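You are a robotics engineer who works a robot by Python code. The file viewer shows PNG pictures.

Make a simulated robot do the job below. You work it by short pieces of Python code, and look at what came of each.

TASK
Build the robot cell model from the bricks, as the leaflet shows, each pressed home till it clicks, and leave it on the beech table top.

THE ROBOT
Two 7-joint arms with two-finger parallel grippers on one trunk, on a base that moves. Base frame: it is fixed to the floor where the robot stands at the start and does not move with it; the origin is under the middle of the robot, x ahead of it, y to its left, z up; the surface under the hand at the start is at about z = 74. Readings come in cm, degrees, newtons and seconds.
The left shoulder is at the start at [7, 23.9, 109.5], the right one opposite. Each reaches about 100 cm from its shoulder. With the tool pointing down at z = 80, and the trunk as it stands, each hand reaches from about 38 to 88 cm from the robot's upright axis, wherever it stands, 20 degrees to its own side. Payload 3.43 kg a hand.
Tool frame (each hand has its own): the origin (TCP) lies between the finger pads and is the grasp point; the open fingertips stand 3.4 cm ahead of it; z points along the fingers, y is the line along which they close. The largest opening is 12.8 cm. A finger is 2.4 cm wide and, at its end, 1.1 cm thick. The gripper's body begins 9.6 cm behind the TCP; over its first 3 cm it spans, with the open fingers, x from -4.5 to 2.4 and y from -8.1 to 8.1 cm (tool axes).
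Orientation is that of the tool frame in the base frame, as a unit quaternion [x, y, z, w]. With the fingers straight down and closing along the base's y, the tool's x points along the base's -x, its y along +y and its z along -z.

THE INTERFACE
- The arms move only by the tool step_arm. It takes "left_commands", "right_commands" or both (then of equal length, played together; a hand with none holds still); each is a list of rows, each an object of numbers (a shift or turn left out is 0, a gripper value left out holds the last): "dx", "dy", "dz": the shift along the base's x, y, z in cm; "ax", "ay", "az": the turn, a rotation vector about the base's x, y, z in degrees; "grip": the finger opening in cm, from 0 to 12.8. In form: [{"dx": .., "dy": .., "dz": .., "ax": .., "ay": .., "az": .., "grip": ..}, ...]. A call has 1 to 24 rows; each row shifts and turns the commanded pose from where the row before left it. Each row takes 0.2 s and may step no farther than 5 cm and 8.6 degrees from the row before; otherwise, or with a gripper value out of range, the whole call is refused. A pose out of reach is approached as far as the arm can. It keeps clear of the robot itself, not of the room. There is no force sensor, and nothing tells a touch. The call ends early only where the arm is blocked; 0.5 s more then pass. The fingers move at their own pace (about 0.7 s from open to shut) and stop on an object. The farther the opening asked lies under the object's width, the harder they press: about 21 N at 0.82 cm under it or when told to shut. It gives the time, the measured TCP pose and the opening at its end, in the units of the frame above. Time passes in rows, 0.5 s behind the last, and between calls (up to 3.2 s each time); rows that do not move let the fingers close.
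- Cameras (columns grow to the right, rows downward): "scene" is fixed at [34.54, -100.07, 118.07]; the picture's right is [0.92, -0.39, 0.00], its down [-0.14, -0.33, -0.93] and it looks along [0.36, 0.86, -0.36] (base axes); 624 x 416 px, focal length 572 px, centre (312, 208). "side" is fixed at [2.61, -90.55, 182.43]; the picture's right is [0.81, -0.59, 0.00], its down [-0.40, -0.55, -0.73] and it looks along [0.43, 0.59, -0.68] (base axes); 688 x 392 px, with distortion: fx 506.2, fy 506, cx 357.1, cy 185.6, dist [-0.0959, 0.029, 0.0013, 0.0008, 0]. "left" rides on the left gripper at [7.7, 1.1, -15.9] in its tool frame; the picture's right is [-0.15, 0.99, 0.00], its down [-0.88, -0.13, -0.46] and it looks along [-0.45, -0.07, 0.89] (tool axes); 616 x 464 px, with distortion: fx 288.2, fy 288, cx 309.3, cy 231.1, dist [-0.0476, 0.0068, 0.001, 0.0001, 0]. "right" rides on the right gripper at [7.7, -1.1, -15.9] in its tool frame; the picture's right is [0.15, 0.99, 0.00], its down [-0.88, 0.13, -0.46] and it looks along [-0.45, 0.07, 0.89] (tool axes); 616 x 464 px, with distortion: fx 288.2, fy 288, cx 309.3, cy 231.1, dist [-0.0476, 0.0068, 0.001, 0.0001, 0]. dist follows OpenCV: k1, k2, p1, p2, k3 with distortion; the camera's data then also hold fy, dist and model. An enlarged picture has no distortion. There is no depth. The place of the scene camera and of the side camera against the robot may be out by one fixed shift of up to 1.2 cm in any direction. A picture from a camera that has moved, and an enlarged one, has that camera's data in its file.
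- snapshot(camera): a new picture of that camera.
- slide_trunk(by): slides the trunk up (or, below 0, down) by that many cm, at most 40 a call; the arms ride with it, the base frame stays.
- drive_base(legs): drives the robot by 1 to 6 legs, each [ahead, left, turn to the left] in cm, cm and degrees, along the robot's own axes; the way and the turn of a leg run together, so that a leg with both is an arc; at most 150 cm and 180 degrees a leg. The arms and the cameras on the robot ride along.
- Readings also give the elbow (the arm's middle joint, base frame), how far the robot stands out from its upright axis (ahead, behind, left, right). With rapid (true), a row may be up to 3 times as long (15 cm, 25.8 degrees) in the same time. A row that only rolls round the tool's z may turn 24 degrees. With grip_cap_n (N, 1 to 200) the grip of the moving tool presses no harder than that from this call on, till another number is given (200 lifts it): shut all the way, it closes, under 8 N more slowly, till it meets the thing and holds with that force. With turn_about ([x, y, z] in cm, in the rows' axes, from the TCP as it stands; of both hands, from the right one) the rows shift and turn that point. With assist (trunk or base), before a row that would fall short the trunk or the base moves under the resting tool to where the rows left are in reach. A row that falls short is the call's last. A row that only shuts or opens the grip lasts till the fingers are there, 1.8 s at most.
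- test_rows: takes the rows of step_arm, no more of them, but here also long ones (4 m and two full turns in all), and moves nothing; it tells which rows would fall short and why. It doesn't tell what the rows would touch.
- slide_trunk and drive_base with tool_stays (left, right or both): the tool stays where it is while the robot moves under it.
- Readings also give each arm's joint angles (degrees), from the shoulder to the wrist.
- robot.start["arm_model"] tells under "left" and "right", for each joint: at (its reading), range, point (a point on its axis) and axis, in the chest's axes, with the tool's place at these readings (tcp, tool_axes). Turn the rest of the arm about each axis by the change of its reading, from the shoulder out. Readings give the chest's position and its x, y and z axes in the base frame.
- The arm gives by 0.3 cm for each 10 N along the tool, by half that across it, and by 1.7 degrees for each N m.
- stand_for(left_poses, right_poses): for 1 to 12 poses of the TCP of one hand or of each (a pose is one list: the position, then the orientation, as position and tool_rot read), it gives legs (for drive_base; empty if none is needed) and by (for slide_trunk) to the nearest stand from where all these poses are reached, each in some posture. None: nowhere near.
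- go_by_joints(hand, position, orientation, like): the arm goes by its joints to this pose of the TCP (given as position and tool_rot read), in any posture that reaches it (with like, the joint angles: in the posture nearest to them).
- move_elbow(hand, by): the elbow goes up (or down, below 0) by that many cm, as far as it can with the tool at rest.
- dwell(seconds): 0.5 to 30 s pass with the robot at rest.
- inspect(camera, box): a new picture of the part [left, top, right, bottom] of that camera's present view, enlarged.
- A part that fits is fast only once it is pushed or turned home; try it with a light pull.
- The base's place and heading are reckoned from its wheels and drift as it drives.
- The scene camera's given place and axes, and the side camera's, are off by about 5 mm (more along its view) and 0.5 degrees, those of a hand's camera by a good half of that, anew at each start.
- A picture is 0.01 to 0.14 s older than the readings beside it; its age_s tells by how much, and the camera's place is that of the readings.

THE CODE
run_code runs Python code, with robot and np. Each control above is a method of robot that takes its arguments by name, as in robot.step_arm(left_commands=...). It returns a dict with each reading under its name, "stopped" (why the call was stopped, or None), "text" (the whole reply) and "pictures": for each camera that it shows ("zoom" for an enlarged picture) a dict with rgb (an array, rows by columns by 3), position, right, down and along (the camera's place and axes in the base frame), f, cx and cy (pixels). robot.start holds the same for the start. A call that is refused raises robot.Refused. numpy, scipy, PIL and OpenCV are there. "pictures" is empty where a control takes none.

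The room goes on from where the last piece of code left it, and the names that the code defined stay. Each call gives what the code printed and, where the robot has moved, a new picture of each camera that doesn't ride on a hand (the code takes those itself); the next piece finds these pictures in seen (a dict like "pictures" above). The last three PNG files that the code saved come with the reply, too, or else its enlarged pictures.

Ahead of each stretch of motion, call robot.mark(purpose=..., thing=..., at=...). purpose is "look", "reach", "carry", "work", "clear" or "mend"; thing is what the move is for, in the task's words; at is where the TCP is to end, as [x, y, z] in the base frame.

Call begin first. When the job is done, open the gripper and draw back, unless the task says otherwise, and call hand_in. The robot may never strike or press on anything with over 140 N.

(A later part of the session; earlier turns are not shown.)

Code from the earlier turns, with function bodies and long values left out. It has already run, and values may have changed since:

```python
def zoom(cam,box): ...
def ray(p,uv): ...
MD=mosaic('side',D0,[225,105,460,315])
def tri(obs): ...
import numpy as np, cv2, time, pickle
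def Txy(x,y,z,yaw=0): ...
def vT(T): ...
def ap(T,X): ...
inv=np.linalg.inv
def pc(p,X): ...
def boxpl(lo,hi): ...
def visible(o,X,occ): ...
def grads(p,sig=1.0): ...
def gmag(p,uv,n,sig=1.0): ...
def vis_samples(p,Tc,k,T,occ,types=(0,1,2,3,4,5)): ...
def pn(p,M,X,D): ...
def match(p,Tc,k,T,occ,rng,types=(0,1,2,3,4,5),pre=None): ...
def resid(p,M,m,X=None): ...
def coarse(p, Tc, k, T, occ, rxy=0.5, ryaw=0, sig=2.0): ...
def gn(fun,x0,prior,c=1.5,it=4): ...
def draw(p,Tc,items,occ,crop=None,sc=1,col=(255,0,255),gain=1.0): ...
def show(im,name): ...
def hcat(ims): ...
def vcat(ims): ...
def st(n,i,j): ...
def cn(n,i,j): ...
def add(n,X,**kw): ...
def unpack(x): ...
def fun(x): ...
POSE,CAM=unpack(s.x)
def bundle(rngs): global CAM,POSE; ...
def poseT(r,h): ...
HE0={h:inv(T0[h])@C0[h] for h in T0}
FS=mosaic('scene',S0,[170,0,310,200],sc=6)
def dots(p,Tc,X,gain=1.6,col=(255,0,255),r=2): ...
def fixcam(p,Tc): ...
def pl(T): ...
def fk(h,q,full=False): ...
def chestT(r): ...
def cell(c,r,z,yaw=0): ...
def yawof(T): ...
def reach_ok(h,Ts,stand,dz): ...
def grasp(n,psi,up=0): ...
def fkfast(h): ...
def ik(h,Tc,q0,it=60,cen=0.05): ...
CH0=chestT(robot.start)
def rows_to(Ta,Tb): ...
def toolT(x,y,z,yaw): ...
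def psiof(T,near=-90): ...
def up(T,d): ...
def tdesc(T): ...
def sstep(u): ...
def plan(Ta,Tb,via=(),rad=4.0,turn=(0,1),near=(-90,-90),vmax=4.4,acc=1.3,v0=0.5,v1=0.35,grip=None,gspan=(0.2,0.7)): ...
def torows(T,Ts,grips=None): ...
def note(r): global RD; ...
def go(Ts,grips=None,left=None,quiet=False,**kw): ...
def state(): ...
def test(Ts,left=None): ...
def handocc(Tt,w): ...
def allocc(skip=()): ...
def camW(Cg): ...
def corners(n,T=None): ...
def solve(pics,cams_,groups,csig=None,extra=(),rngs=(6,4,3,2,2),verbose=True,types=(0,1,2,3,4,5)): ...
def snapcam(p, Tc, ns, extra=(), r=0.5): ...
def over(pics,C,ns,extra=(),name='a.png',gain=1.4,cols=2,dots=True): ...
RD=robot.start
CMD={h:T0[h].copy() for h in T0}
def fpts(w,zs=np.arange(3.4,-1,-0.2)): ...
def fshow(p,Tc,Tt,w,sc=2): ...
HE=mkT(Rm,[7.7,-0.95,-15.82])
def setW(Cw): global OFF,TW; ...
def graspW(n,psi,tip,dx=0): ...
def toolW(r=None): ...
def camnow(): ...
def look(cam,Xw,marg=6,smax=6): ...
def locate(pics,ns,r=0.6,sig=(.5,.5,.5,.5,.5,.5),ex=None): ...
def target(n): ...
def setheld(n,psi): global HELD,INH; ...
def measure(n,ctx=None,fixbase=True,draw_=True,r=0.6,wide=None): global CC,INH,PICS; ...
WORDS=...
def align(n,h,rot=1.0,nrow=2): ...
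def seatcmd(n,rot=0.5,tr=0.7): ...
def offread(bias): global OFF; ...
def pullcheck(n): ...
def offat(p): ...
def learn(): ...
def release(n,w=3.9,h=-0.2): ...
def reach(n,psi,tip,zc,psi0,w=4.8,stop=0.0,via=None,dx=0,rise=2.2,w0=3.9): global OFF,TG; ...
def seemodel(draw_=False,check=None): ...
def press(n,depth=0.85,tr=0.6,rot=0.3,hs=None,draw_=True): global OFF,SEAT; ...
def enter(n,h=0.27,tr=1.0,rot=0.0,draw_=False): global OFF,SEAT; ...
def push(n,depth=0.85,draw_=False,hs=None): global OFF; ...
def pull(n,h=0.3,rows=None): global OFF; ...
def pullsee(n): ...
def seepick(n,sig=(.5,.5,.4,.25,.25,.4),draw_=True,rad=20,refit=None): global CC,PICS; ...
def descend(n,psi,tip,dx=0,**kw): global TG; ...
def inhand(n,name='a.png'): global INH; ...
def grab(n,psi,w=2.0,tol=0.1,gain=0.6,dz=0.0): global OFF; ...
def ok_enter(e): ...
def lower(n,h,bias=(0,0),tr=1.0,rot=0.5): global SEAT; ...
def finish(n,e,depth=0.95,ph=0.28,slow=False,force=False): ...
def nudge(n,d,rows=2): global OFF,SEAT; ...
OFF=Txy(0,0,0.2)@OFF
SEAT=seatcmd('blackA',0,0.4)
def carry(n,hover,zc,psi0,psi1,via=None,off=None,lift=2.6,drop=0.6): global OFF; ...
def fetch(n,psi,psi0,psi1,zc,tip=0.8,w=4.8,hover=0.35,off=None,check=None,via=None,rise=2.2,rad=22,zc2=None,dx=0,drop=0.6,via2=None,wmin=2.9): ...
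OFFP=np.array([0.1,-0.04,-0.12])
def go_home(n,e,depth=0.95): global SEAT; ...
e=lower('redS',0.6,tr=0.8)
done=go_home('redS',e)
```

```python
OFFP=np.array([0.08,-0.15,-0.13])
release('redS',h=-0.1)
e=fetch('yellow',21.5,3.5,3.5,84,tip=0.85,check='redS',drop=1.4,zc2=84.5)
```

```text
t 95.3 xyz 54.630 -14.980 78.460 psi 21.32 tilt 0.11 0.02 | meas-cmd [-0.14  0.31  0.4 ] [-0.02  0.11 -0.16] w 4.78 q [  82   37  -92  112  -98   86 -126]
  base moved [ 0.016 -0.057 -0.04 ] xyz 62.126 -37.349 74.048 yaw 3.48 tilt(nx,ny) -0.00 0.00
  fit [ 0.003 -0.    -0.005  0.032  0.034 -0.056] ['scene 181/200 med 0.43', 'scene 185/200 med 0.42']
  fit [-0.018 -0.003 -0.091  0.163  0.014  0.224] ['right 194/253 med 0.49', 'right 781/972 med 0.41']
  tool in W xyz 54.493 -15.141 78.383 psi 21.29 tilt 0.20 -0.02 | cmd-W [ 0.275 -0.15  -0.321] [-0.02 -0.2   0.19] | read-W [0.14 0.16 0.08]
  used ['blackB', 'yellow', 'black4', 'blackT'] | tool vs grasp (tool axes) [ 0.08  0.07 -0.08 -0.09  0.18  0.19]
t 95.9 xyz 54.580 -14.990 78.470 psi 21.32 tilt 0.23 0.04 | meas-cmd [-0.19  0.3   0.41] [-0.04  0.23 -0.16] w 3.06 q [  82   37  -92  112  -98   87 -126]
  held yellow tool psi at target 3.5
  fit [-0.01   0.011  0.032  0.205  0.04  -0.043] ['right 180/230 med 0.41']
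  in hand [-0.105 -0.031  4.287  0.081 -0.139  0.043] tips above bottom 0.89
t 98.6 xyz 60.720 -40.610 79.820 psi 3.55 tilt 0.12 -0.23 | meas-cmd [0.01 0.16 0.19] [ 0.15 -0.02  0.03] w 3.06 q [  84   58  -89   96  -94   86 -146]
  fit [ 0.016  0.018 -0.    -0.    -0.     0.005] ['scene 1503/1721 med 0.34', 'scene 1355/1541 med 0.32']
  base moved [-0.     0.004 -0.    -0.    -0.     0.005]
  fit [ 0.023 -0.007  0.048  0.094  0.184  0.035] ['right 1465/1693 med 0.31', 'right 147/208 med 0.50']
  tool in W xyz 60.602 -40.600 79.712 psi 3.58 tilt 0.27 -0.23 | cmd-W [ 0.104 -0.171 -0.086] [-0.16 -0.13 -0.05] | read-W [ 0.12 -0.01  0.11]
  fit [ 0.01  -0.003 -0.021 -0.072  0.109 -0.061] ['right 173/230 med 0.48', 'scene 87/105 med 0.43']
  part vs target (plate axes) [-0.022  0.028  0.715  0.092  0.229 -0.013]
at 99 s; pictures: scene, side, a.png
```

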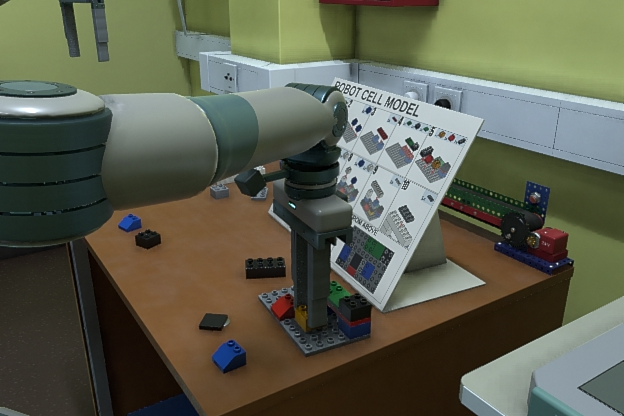

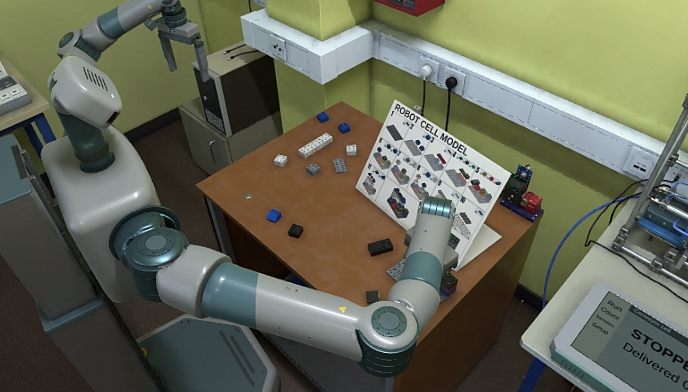

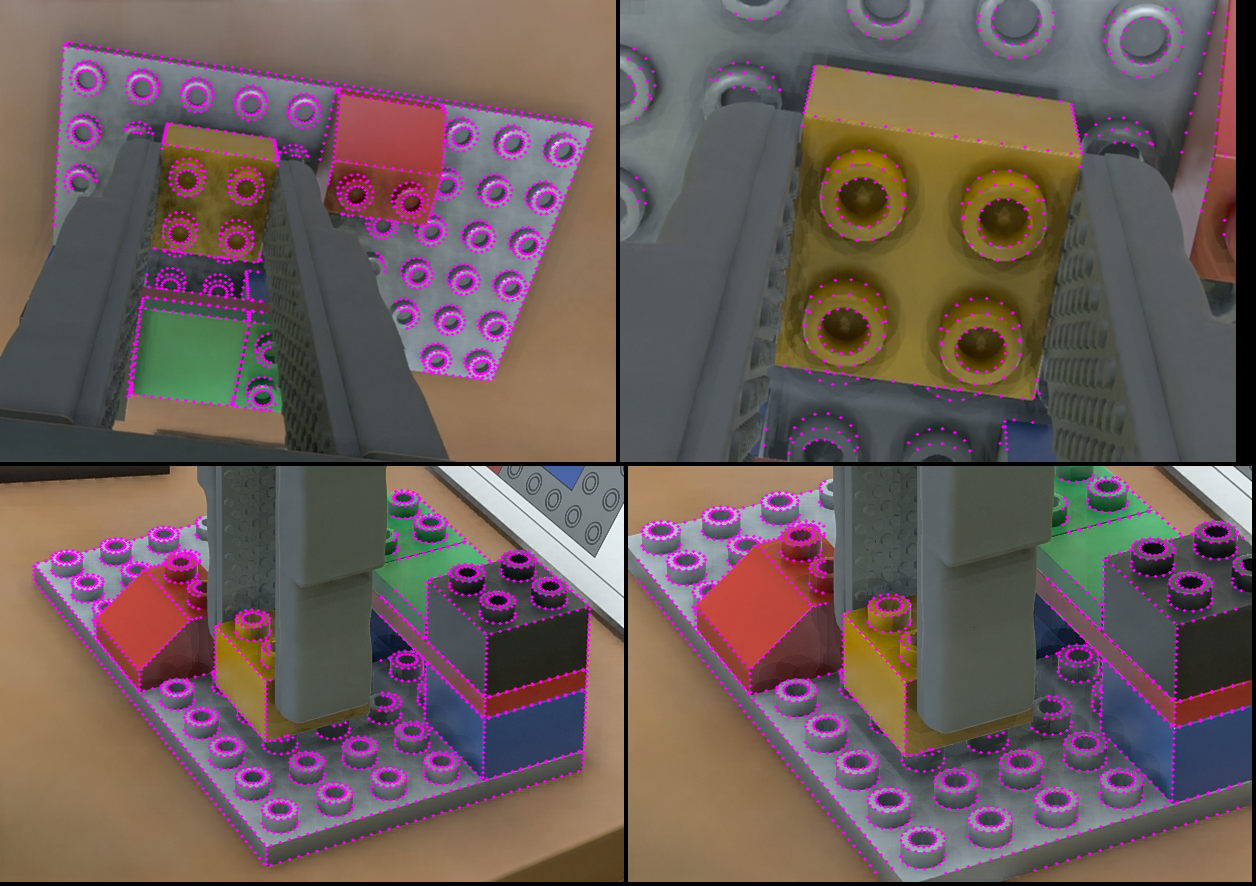

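```python
e=enter('yellow',tr=0.7,h=0.27)
done=finish('yellow',e);print(done)
```

```text
t 99.4 xyz 60.750 -40.550 79.500 psi 3.55 tilt 0.12 -0.23 | meas-cmd [0.03 0.24 0.32] [ 0.15 -0.02  0.03] w 3.06 q [  83   58  -89   96  -94   85 -146]
  fit [ 0.012  0.014 -0.    -0.    -0.     0.062] ['scene 1481/1687 med 0.33', 'scene 1319/1495 med 0.33']
  base moved [-0.007 -0.041 -0.    -0.    -0.     0.062]
  fit [-0.053 -0.009 -0.119 -0.015  0.1    0.027] ['right 1442/1652 med 0.31', 'right 129/198 med 0.58']
  tool in W xyz 60.625 -40.682 79.367 psi 3.60 tilt 0.28 -0.33 | cmd-W [ 0.099 -0.11  -0.187] [-0.26 -0.14 -0.07] | read-W [0.12 0.13 0.13]
  fit [ 0.002 -0.003 -0.001 -0.06  -0.015 -0.   ] ['right 176/230 med 0.46', 'scene 93/105 med 0.37']
  part vs target (plate axes) [ 0.001 -0.008  0.369  0.135  0.214 -0.055]
  asked [ 0.018 -0.021 -0.445] got [ 0.023 -0.082 -0.344]
t 100.5 xyz 60.710 -40.550 79.140 psi 3.55 tilt 0.01 -0.23 | meas-cmd [-0.01  0.24  1.18] [ 0.16 -0.14  0.03] w 3.06 q [  83   58  -89   96  -94   85 -146]
  fit [ 0.021  0.004 -0.    -0.    -0.    -0.004] ['scene 1446/1667 med 0.33', 'scene 1288/1466 med 0.34']
  base moved [ 0.004 -0.011 -0.    -0.    -0.    -0.004]
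  fit [ 0.021 -0.012  0.043  0.001  0.023  0.109] ['right 1451/1681 med 0.31', 'right 127/192 med 0.56']
  tool in W xyz 60.615 -40.685 79.004 psi 3.57 tilt 0.07 -0.28 | cmd-W [ 0.109 -0.107 -1.043] [-0.2   0.07 -0.04] | read-W [0.09 0.14 0.14]
  fit [ 0.001 -0.003 -0.    -0.226 -0.108 -0.037] ['right 179/230 med 0.46', 'scene 93/104 med 0.28']
  part vs target (plate axes) [ 0.003 -0.008  0.006 -0.158 -0.096 -0.12 ]
  slip [ 0.   -0.   -0.   -0.23 -0.11 -0.04]
t 101.4 xyz 60.600 -40.580 79.540 psi 3.55 tilt 0.24 -0.22 | meas-cmd [-0.12  0.21  0.35] [0.15 0.09 0.03] w 3.06 q [  83   58  -90   96  -94   85 -146]
  fit [ 0.002 -0.001  0.006  0.012  0.107 -0.025] ['scene 90/107 med 0.26']
  PULL: model lifted under the part by 0.356, part above its seat 0.006 [-0.04  0.01  0.36 -0.02  0.07  0.  ]
True
at 101 s; pictures: scene, side, a.png, b.png
```

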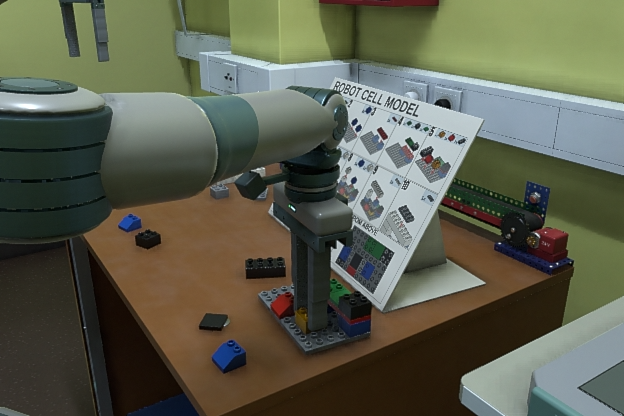

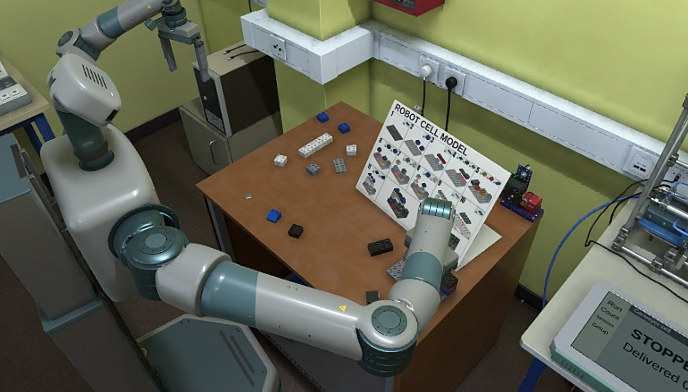

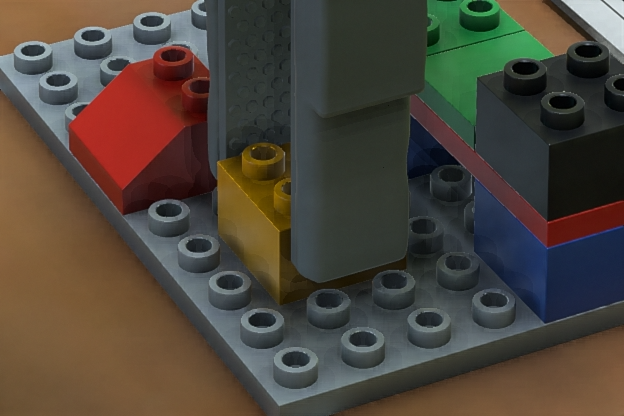

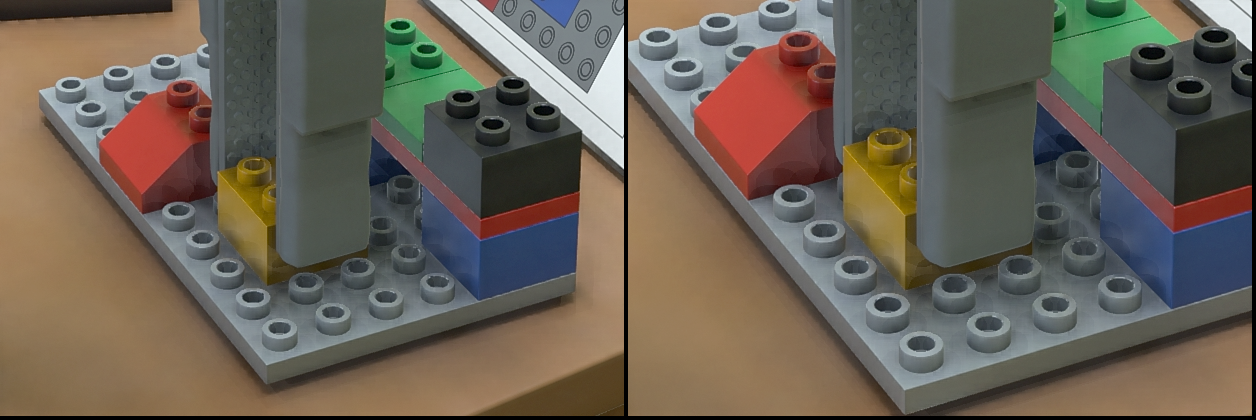

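```python
release('yellow',w=3.7,h=-0.15)
e=fetch('black4',-16.7,3.5,3.5,84,tip=0.85,check='yellow',drop=1.4,zc2=83.5,rise=2.4)
```

```text
t 104.4 xyz 60.750 -22.420 78.220 psi -16.68 tilt 0.02 0.11 | meas-cmd [0.02 0.18 0.18] [-0.11  0.02  0.06] w 4.75 q [  83   42  -90  102  -97   86 -103]
  base moved [-0.115  0.145 -0.663] xyz 62.001 -37.259 74.048 yaw 2.88 tilt(nx,ny) -0.00 0.00
  fit [-0.001  0.001  0.002  0.175  0.018 -0.094] ['scene 252/261 med 0.25', 'scene 253/261 med 0.26']
  fit [-0.017 -0.018  0.185 -0.193  0.046  0.118] ['right 313/442 med 0.53', 'right 1557/1838 med 0.36']
  tool in W xyz 60.608 -22.437 78.119 psi -16.83 tilt -0.20 -0.07 | cmd-W [ 0.123 -0.161 -0.081] [-0.07  0.2   0.08] | read-W [0.14 0.02 0.1 ]
  used ['base', 'black4', 'blackT'] | tool vs grasp (tool axes) [-0.07  0.07  0.18 -0.12 -0.18  0.08]
t 104.9 xyz 60.790 -22.440 78.220 psi -16.68 tilt 0.13 0.10 | meas-cmd [0.06 0.16 0.18] [-0.1   0.13  0.06] w 3.05 q [  83   42  -90  101  -96   86 -103]
  held black4 tool psi at target 2.9
  fit [ 0.001 -0.026 -0.022 -0.202 -0.194  0.124] ['right 304/416 med 0.49']
  in hand [ 0.074 -0.027  4.077  0.092 -0.025 -0.124] tips above bottom 0.68
t 106.8 xyz 60.100 -30.810 79.760 psi 2.41 tilt 0.00 -0.11 | meas-cmd [-0.14  0.26  0.34] [ 0.02 -0.03 -0.35] w 3.05 q [  84   51  -90  102  -95   86 -131]
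  fit [-0.023 -0.02  -0.    -0.    -0.    -0.009] ['scene 2081/2374 med 0.33', 'scene 937/1083 med 0.31']
  base moved [ 0.003  0.003 -0.    -0.    -0.    -0.009]
  fit [ 0.044  0.078 -0.068  0.085 -0.08   0.351] ['right 1662/1974 med 0.36', 'right 195/250 med 0.40']
  tool in W xyz 59.978 -30.886 79.644 psi 2.41 tilt 0.13 -0.16 | cmd-W [ 0.258 -0.188 -0.228] [-0.07 -0.1   0.35] | read-W [0.12 0.08 0.12]
  fit [-0.007  0.     0.006 -0.162  0.212 -0.119] ['right 308/417 med 0.55', 'scene 196/263 med 0.56']
  part vs target (plate axes) [-0.187  0.043  0.884 -0.139 -0.064 -0.459]
at 107 s; pictures: scene, side, a.png
```

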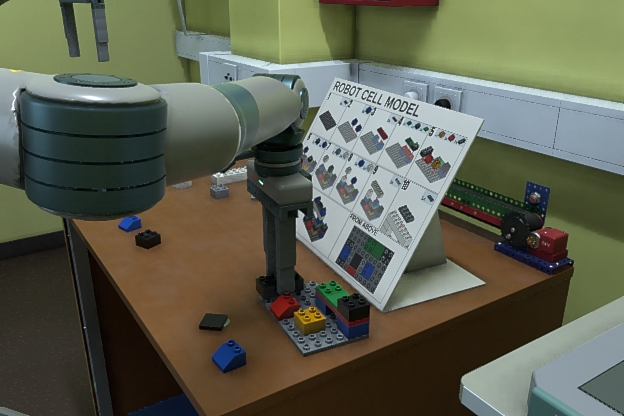

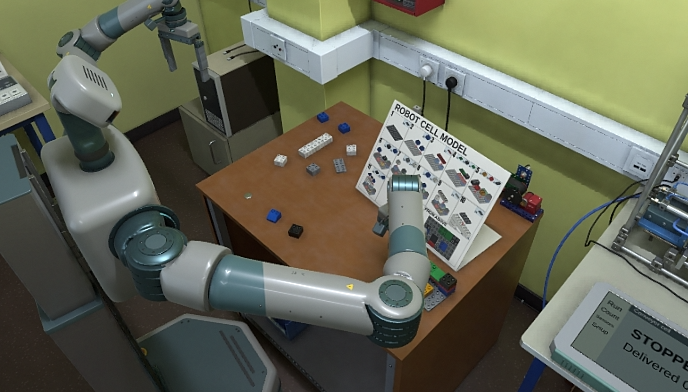

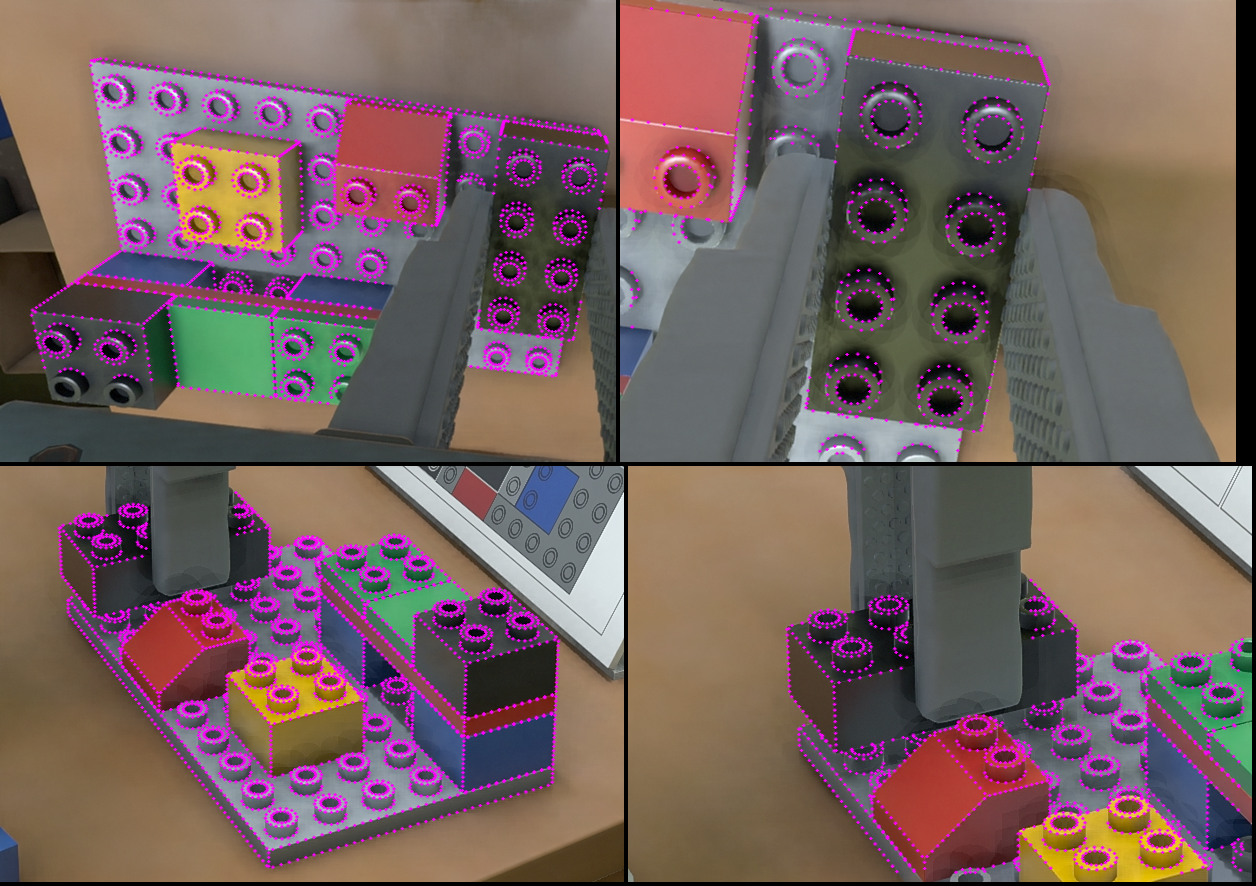

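```python
e=lower('black4',0.6,tr=0.7,rot=0.6)
done=go_home('black4',e,depth=1.25);print(done)
```

```text
t 107.5 xyz 60.240 -30.940 79.540 psi 2.86 tilt 0.11 0.12 | meas-cmd [-0.13  0.16  0.41] [-0.29  0.04 -0.17] w 3.05 q [  84   51  -90  102  -95   86 -132]
  fit [-0.021 -0.02  -0.    -0.    -0.     0.002] ['scene 2086/2354 med 0.32', 'scene 945/1073 med 0.31']
  base moved [-0.    -0.001 -0.    -0.    -0.     0.002]
  fit [ 0.047 -0.034 -0.076  0.044 -0.01  -0.249] ['right 1748/2059 med 0.35', 'right 177/247 med 0.48']
  tool in W xyz 60.119 -30.902 79.414 psi 2.90 tilt 0.19 -0.11 | cmd-W [ 0.253 -0.201 -0.282] [ 0.06 -0.12  0.13] | read-W [ 0.12 -0.04  0.13]
  fit [-0.002  0.004  0.005  0.081 -0.006  0.035] ['right 308/417 med 0.52', 'scene 177/260 med 0.66']
  part vs target (plate axes) [-0.054  0.014  0.659 -0.176  0.08   0.067]
  asked [ 0.137 -0.029 -0.283] got [ 0.141 -0.017 -0.229]
t 108.4 xyz 60.270 -30.890 79.180 psi 2.86 tilt 0.11 0.00 | meas-cmd [-0.15  0.22  0.44] [-0.17  0.04 -0.17] w 3.05 q [  83   51  -90  102  -95   86 -132]
  fit [-0.009 -0.004 -0.    -0.    -0.     0.005] ['scene 2068/2332 med 0.32', 'scene 947/1072 med 0.30']
  base moved [ 0.002 -0.038 -0.    -0.    -0.     0.005]
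  fit [ 0.016  0.026 -0.062  0.011 -0.013  0.058] ['right 1708/2018 med 0.35', 'right 163/235 med 0.47']
  tool in W xyz 60.184 -30.962 79.092 psi 2.84 tilt 0.21 -0.12 | cmd-W [ 0.234 -0.149 -0.349] [ 0.05 -0.13  0.19] | read-W [0.09 0.07 0.09]
  fit [-0.004  0.005  0.014  0.024  0.076  0.006] ['right 291/416 med 0.53', 'scene 183/258 med 0.59']
  part vs target (plate axes) [ 0.    -0.014  0.351 -0.24   0.117  0.011]
  asked [ 0.045 -0.009 -0.389] got [ 0.065 -0.06  -0.322]
t 109.4 xyz 60.270 -30.870 78.750 psi 2.86 tilt 0.11 0.12 | meas-cmd [-0.15  0.24  1.53] [-0.29  0.04 -0.17] w 3.08 q [  83   50  -90  101  -96   85 -132]
  fit [-0.009 -0.01  -0.    -0.    -0.     0.004] ['scene 2052/2315 med 0.32', 'scene 946/1076 med 0.31']
  base moved [-0.    -0.002 -0.    -0.    -0.     0.004]
  fit [ 0.012 -0.01   0.078  0.085 -0.303 -0.168] ['right 1696/1988 med 0.35', 'right 169/226 med 0.51']
  tool in W xyz 60.178 -30.953 78.721 psi 2.85 tilt 0.11 -0.01 | cmd-W [ 0.24  -0.158 -1.498] [ 0.16 -0.04  0.19] | read-W [0.09 0.08 0.03]
  fit [ 0.005 -0.001  0.019 -0.036 -0.178  0.023] ['right 307/417 med 0.54', 'scene 188/252 med 0.57']
  part vs target (plate axes) [ 0.002 -0.005 -0.002 -0.177 -0.004  0.032]
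  slip [ 0.   -0.    0.02 -0.04 -0.18  0.02]
t 110.5 xyz 60.450 -30.830 78.940 psi 2.86 tilt 0.23 -0.11 | meas-cmd [0.03 0.28 0.19] [-0.06  0.16 -0.17] w 3.08 q [  83   50  -90  101  -96   85 -132]
  fit [ 0.     0.     0.005 -0.026  0.055 -0.025] ['scene 185/251 med 0.60']
  PULL: model lifted under the part by 0.336, part above its seat 0.005 [ 0.07 -0.08  0.34  0.05 -0.21  0.07]
True
at 110 s; pictures: scene, side, a.png, b.png
```

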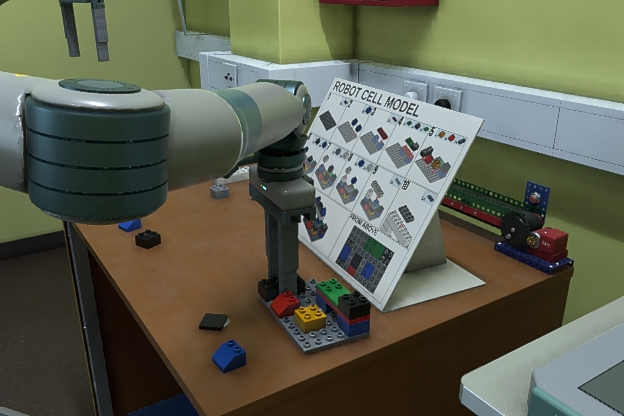

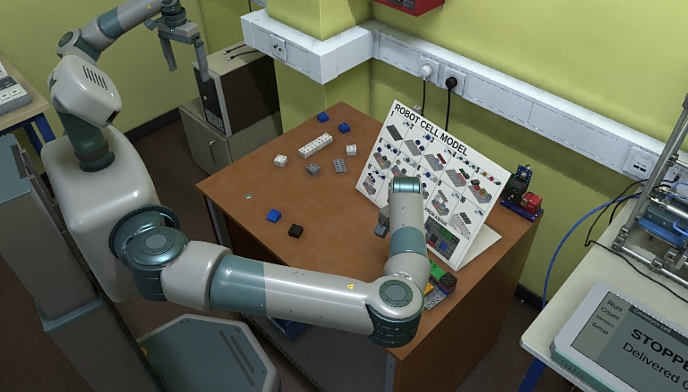

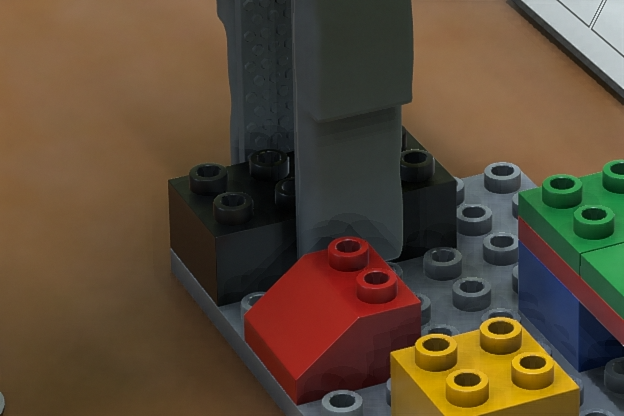

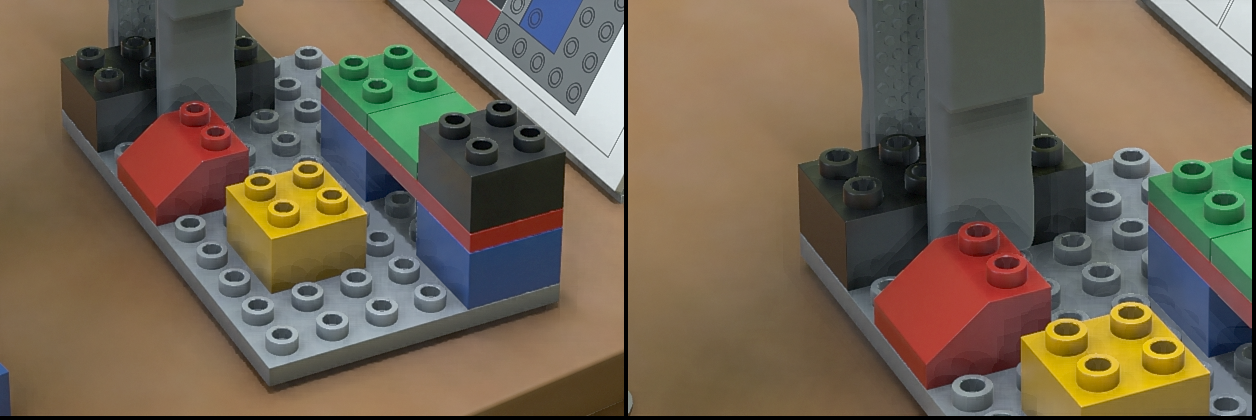

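```python
OFFP=np.array([0.14,-0.16,-0.18])
release('black4',w=3.6,h=-0.15)
e=fetch('blackB',32.5,3,3,84.5,tip=0.8,check='black4',drop=0.8,zc2=85.5,rise=3.0)
```

```text
t 114.1 xyz 44.890 -3.510 78.260 psi 32.27 tilt -0.06 0.22 | meas-cmd [-0.15  0.24  0.24] [-0.22 -0.06 -0.26] w 4.77 q [  82   22  -94  122 -100   88 -112]
  base moved [0.128 0.013 0.055] xyz 62.133 -37.277 74.048 yaw 2.94 tilt(nx,ny) -0.00 0.00
  fit [ 0.001 -0.    -0.003  0.032 -0.03  -0.025] ['scene 389/439 med 0.41', 'scene 391/439 med 0.43']
  fit [ 0.001 -0.022  0.079  0.018  0.051  0.313] ['right 166/253 med 0.51', 'right 292/375 med 0.30']
  tool in W xyz 44.732 -3.582 78.167 psi 32.28 tilt 0.14 -0.13 | cmd-W [ 0.304 -0.166 -0.15 ] [-0.13 -0.14  0.26] | read-W [0.16 0.07 0.09]
  used ['blackB', 'blueS1'] | tool vs grasp (tool axes) [ 0.09  0.11  0.08 -0.18  0.05  0.26]
t 114.7 xyz 44.920 -3.520 78.210 psi 32.27 tilt -0.06 0.22 | meas-cmd [-0.12  0.23  0.19] [-0.22 -0.06 -0.26] w 3.05 q [  82   22  -94  122 -100   88 -112]
  held blackB tool psi at target 2.9
  fit [-0.009  0.002  0.018  0.368 -0.015 -0.459] ['right 167/230 med 0.38']
  in hand [-0.116 -0.031  4.086 -0.082 -0.061  0.459] tips above bottom 0.69
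t 118.2 xyz 60.900 -40.530 81.610 psi 3.32 tilt -0.12 0.11 | meas-cmd [0.17 0.15 0.32] [-0.03 -0.17 -0.07] w 3.05 q [  85   59  -88   97  -93   87 -145]
  fit [-0.004  0.001 -0.    -0.    -0.    -0.001] ['scene 1674/1950 med 0.37', 'scene 1310/1565 med 0.39']
  base moved [ 0.001  0.006 -0.    -0.    -0.    -0.001]
  fit [-0.031 -0.007 -0.114 -0.094  0.059  0.097] ['right 1555/1863 med 0.36', 'right 210/311 med 0.54']
  tool in W xyz 60.705 -40.540 81.570 psi 3.34 tilt -0.02 -0.03 | cmd-W [ 0.021 -0.145 -0.276] [-0.11  0.07  0.06] | read-W [0.19 0.01 0.04]
  fit [ 0.009 -0.    -0.028 -0.263  0.159 -0.188] ['right 131/229 med 0.69', 'scene 86/100 med 0.33']
  part vs target (plate axes) [ 0.132 -0.02   0.848 -0.154  0.082 -0.247]
at 118 s; pictures: scene, side, a.png
```

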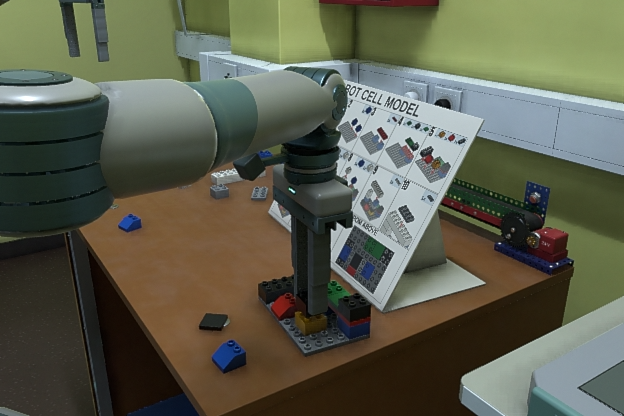

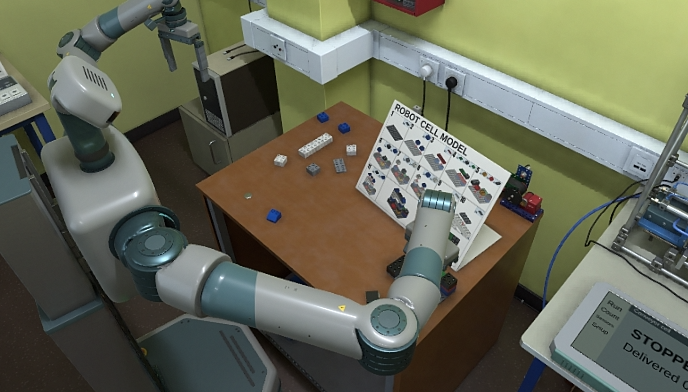

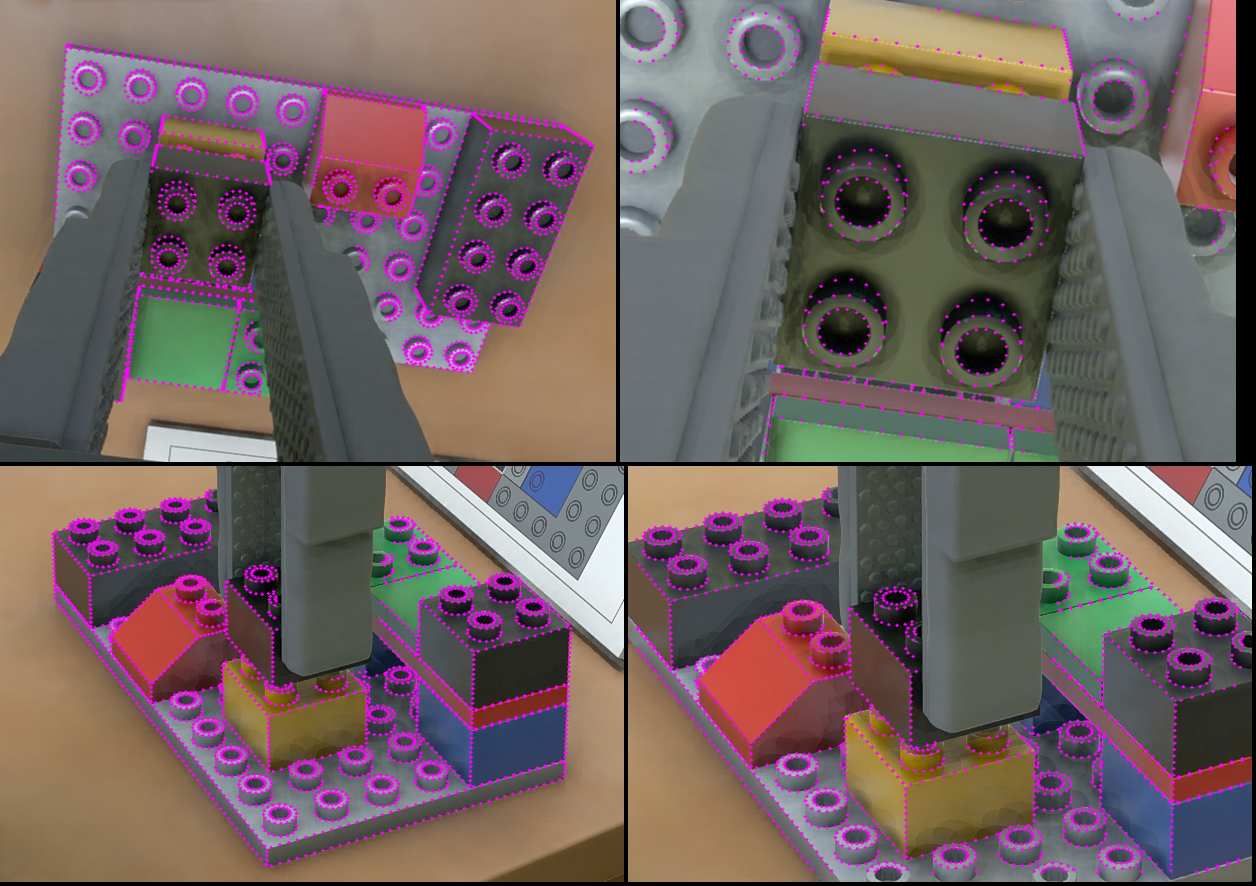

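```python
e=lower('blackB',0.6,tr=0.65,rot=0.5)
done=go_home('blackB',e);print(done)
```

```text
t 119.3 xyz 60.720 -40.410 81.280 psi 3.32 tilt -0.12 0.11 | meas-cmd [0.08 0.27 0.23] [-0.1  -0.14 -0.2 ] w 3.05 q [  85   59  -88   97  -93   87 -145]
  fit [-0.004 -0.003 -0.    -0.    -0.     0.002] ['scene 1652/1926 med 0.37', 'scene 1313/1561 med 0.39']
  base moved [ 0.001  0.001 -0.    -0.    -0.     0.002]
  fit [ 0.014  0.001  0.081  0.047 -0.15   0.092] ['right 1573/1856 med 0.37', 'right 243/316 med 0.40']
  tool in W xyz 60.538 -40.524 81.252 psi 3.31 tilt -0.03 -0.01 | cmd-W [ 0.098 -0.16  -0.206] [-0.01  0.05  0.21] | read-W [0.18 0.11 0.03]
  fit [-0.009 -0.011 -0.002 -0.126  0.199  0.158] ['right 127/229 med 0.73', 'scene 88/99 med 0.29']
  part vs target (plate axes) [-0.044 -0.008  0.528 -0.3    0.272 -0.117]
  asked [-0.09   0.001 -0.248] got [-0.167  0.016 -0.317]
t 120.7 xyz 60.570 -40.420 80.720 psi 3.32 tilt -0.12 0.23 | meas-cmd [-0.1   0.26  1.15] [-0.22 -0.14 -0.2 ] w 3.05 q [  85   58  -90   97  -93   86 -145]
  fit [ 0.008 -0.021 -0.    -0.    -0.    -0.17 ] ['scene 1632/1879 med 0.37', 'scene 1329/1569 med 0.37']
  base moved [-0.028  0.03  -0.    -0.    -0.    -0.17 ]
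  fit [ 0.029  0.005  0.072  0.305 -0.395  0.004] ['right 1573/1872 med 0.35', 'right 232/314 med 0.40']
  tool in W xyz 60.541 -40.489 80.722 psi 3.24 tilt -0.06 0.09 | cmd-W [ 0.125 -0.187 -1.154] [0.08 0.08 0.28] | read-W [ 0.03  0.07 -0.  ]
  fit [ 0.009 -0.003 -0.005 -0.002 -0.125 -0.099] ['right 135/230 med 0.61', 'scene 91/98 med 0.18']
  part vs target (plate axes) [ 0.009 -0.018 -0.007 -0.396  0.12  -0.112]
  slip [ 0.01 -0.   -0.01 -0.   -0.13 -0.1 ]
t 121.6 xyz 60.790 -40.320 80.700 psi 3.55 tilt -0.12 0.23 | meas-cmd [ 0.12  0.36 -0.1 ] [-0.22 -0.14  0.03] w 3.05 q [  85   59  -90   97  -93   86 -145]
  fit [ 0.003 -0.002 -0.002  0.049  0.17   0.011] ['scene 90/101 med 0.44']
  PULL: model lifted under the part by 0.045, part above its seat -0.002 [ 0.09 -0.02  0.05  0.12 -0.02  0.14]
False
at 122 s; pictures: scene, side, a.png, b.png
```

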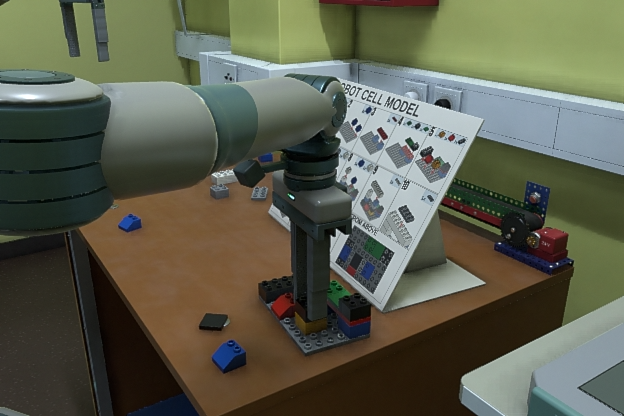

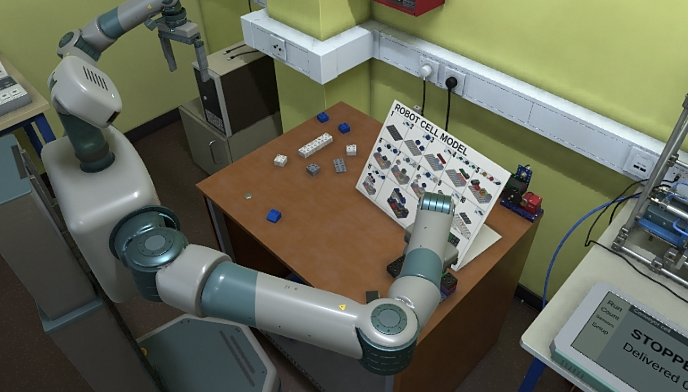

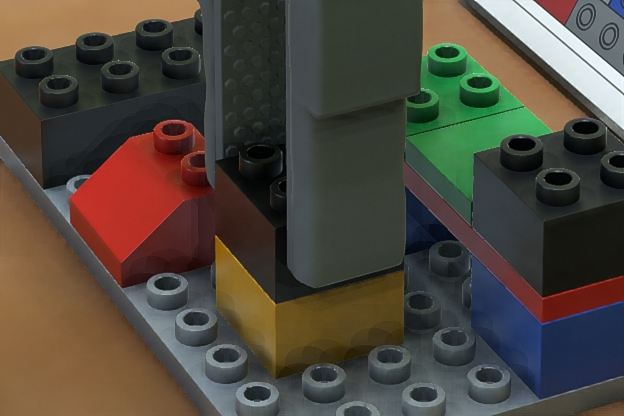

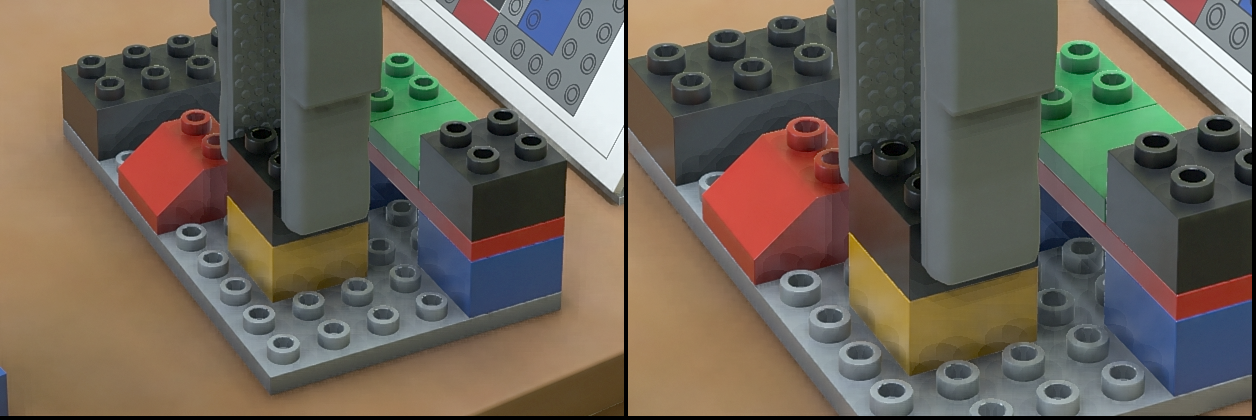

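```python
pull('blackB',0.47,rows=[0.47])
a=zoom('side',[225,0,420,111]);b=zoom('scene',[190,30,370,150])
show(vcat([a['rgb'],b['rgb']]),'a.png');DA=fixcam(a,CAM['side']);DB=fixcam(b,CAM['scene'])
```

```text
t 122.6 xyz 60.710 -40.510 81.140 psi 3.21 tilt -0.12 0.11 | meas-cmd [0.04 0.17 0.15] [-0.1  -0.14 -0.31] w 3.05 q [  86   59  -90   97  -93   86 -145]
  fit [ 0.003 -0.002  0.003  0.046  0.159  0.027] ['scene 84/99 med 0.32']
  PULL: model lifted under the part by 0.305, part above its seat 0.003 [-0.   -0.03  0.3   0.12 -0.04  0.12]
at 123 s; pictures: scene, side, b.png, a.png
```

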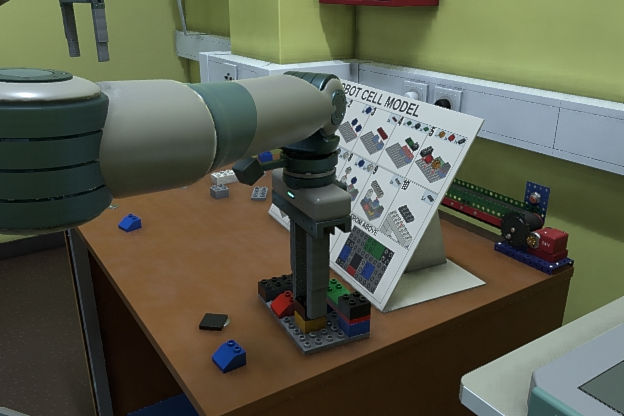

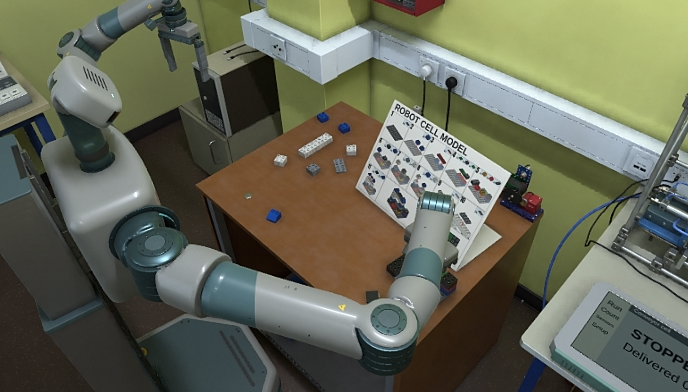

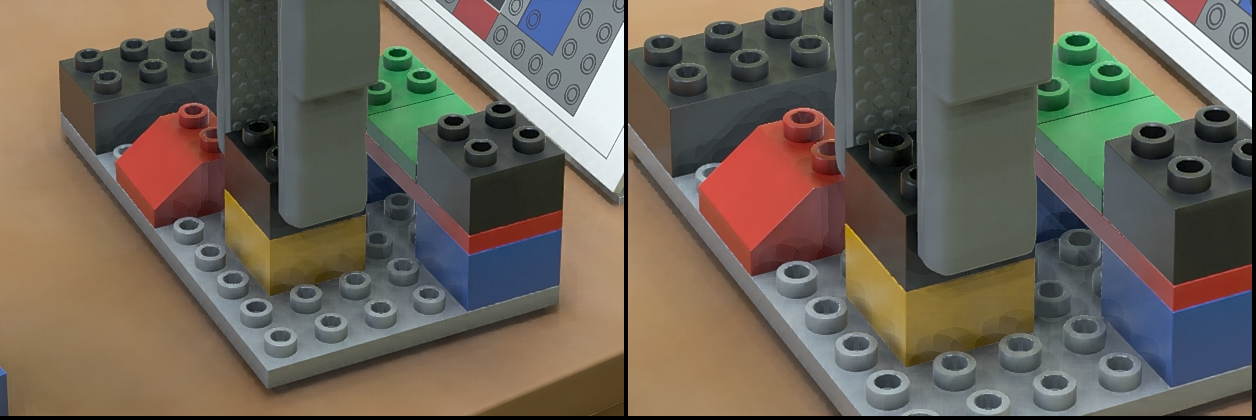

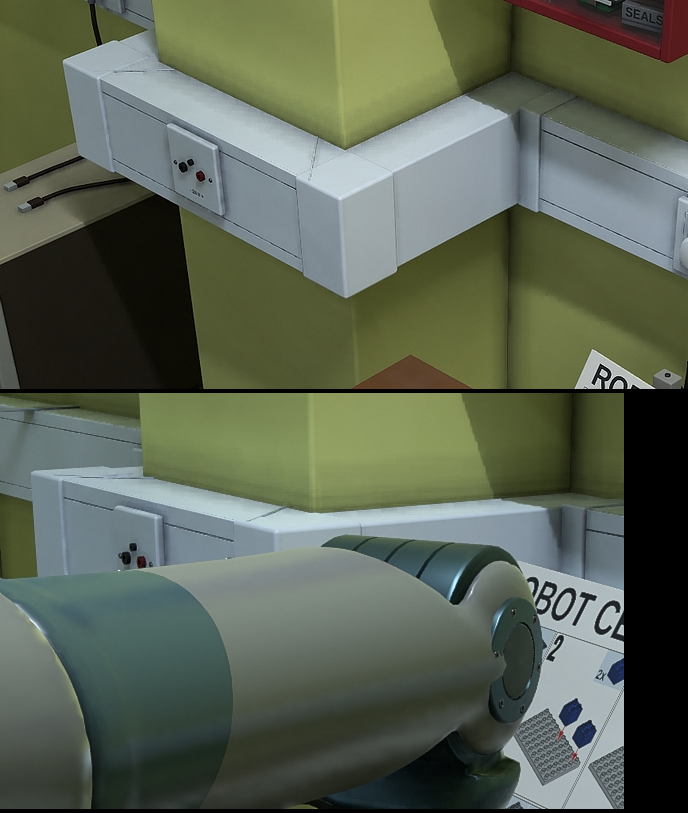

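```python
print('duct corner top',tri([(DA,(341,199)),(DB,(274,531-393))]))
print('duct far top',tri([(DA,(63,61)),(DB,(32,472-393))]))
print('column corner',tri([(DA,(345,150)),(DB,(314,513-393))]))
print('inner',tri([(DA,(520,109)),(DB,(561,508-393))]))
q0=np.array(RD['right_joint angles'])
def g(n,psi,u=0): return up(graspW(n,psi,0.8),u)
def tp(n,psi,u=0): T=target(n);return toolT(T[0,3],T[1,3],T[2,3]+4.2+u,psi)
tests=dict(blueC=g('blueC',-93),blueD=g('blueD',-92),blueD0=g('blueD',-2),whiteB=g('whiteB',-125),whiteA=g('whiteA',-56),grey=g('grey',-82),white8=g('white8',10),white8b=g('white8',-170),greyP=g('greyP',-113),
 t1=tp('blueC',-87),t2=tp('grey',-87),top=tp('blueS2',-87,4),blackT=g('blackT',-122),blueS2=g('blueS2',12),blueS2b=g('blueS2',-168),blueS1=g('blueS1',23.6),blueS1b=g('blueS1',-156.4))
for stand,dz in [((-3.5,17,40),0)]:
    print(stand,dz)
    for k,T in tests.items():
        q,e_,mg=ik('right',inv(Txy(stand[0],stand[1],dz,stand[2])@CH0)@T,np.array([82,60,-88,90,-96,87,-30.]));print('  ',k,q.round(0),round(e_,2),round(mg))
```

```text
duct corner top (array([84.622, 42.411, 96.925]), [array([-0.8,  0.6]), array([ 1.1, -0.6])])
duct far top (array([76.837, 88.711, 96.852]), [array([ 0.3, -0.2]), array([-0.4,  0.2])])
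column corner (array([90.936, 51.154, 96.829]), [array([ 0.3, -0.2]), array([-0.4,  0.2])])
inner (array([111.488,  47.881,  96.639]), [array([-0.6,  0.4]), array([ 0.9, -0.4])])
(-3.5, 17, 40) 0
   blueC [ 84.  42. -90.  53. -91.  84. -36.] 0.0 31
   blueD [ 84.  31. -90.  45. -91.  84. -34.] 0.0 31
   blueD0 [  84.   31.  -91.   45.  -90.   84. -124.] 0.0 31
   whiteB [ 82.  62. -89.  79. -93.  83.   3.] 0.0 32
   whiteA [ 82.  59. -93. 117. -98.  84. -25.] 0.0 27
   grey [ 79.  72. -89. 113. -97.  83. -16.] 0.0 31
   white8 [  84.   56.  -93.   92.  -94.   83. -114.] 0.0 32
   white8b [ 82.  56. -90.  92. -95.  84.  66.] 0.0 31
   greyP [ 80.  71. -88.  98. -94.  82.   0.] 0.0 33
   t1 [ 72. 120. -92.  99. -84.  71. -75.] 0.0 27
   t2 [ 74. 121. -92.  84. -80.  75. -92.] 0.0 26
   top [ 69. 123. -77.  83. -78.  87. -92.] 0.0 24
   blackT [  69.  133. -101.  111.  -85.   59.  -42.] 0.0 14
   blueS2 [  87.  136. -102.   96.  -89.   75. -172.] 10.46 0
   blueS2b [  72.  133. -104.   96.  -79.   62.  -13.] 0.0 14
   blueS1 [  71.   90.  -90.  144. -108.   81. -101.] 6.54 0
   blueS1b [  68.   91.  -88.  144. -108.   81.   79.] 6.52 0
at 123 s; pictures: none, as the robot has not moved
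```

```python
d=ray(DA,np.array([346.,297]));c=np.array([84.62,42.41]);t=((c-DA['position'][:2])@d[:2])/(d[:2]@d[:2]);print('duct bottom z',DA['position'][2]+t*d[2])
Tt=toolW()
def wire(im,p,Tc,T,lo,hi,col):
    V=np.array([[x,y,z] for x in(lo[0],hi[0]) for y in(lo[1],hi[1]) for z in(lo[2],hi[2])]);U=pc(p,ap(inv(Tc)@T,V))
    for i in range(8):
        for j in range(i):
            if bin(i^j).count('1')==1: cv2.line(im,tuple(U[i].round().astype(int).tolist()),tuple(U[j].round().astype(int).tolist()),col,1,cv2.LINE_AA)
camR=HE0['right'][:3,:3]
def gw(p,Tc,Tt):
    im=np.clip(255*(p['rgb']/255.)**(1/1.5),0,255).astype(np.uint8)
    wire(im,p,Tc,Tt,[-2.4,-6.5,-12],[2.4,6.5,-9.6],(255,0,255));wire(im,p,Tc,Tt,[-2.6,-6.5,-15.5],[2.6,6.5,-12],(255,255,0))
    wire(im,p,Tc,Tt@HE,[-1.8,-1.8,-3],[1.8,1.8,0],(255,0,0));return im
pts=ap(Tt,np.array([[x,y,z] for x in(-5,12) for y in(-8,8) for z in(-8,-23)]))
a=look('scene',pts);b=look('side',pts)
FD=fixcam(MD,CAM['side']);Ts0=CAM['right']@inv(HE)
show(vcat([hcat([gw(a,CAM['scene'],Tt),gw(b,CAM['side'],Tt)]),hcat([gw(MD,CAM['side'],Ts0)[330:800,800:1300],gw(FS,CAM['scene'],Ts0)[:470,100:700]])]),'a.png')
```

```text
duct bottom z 85.63435367590863
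at 123 s; pictures: a.png
```

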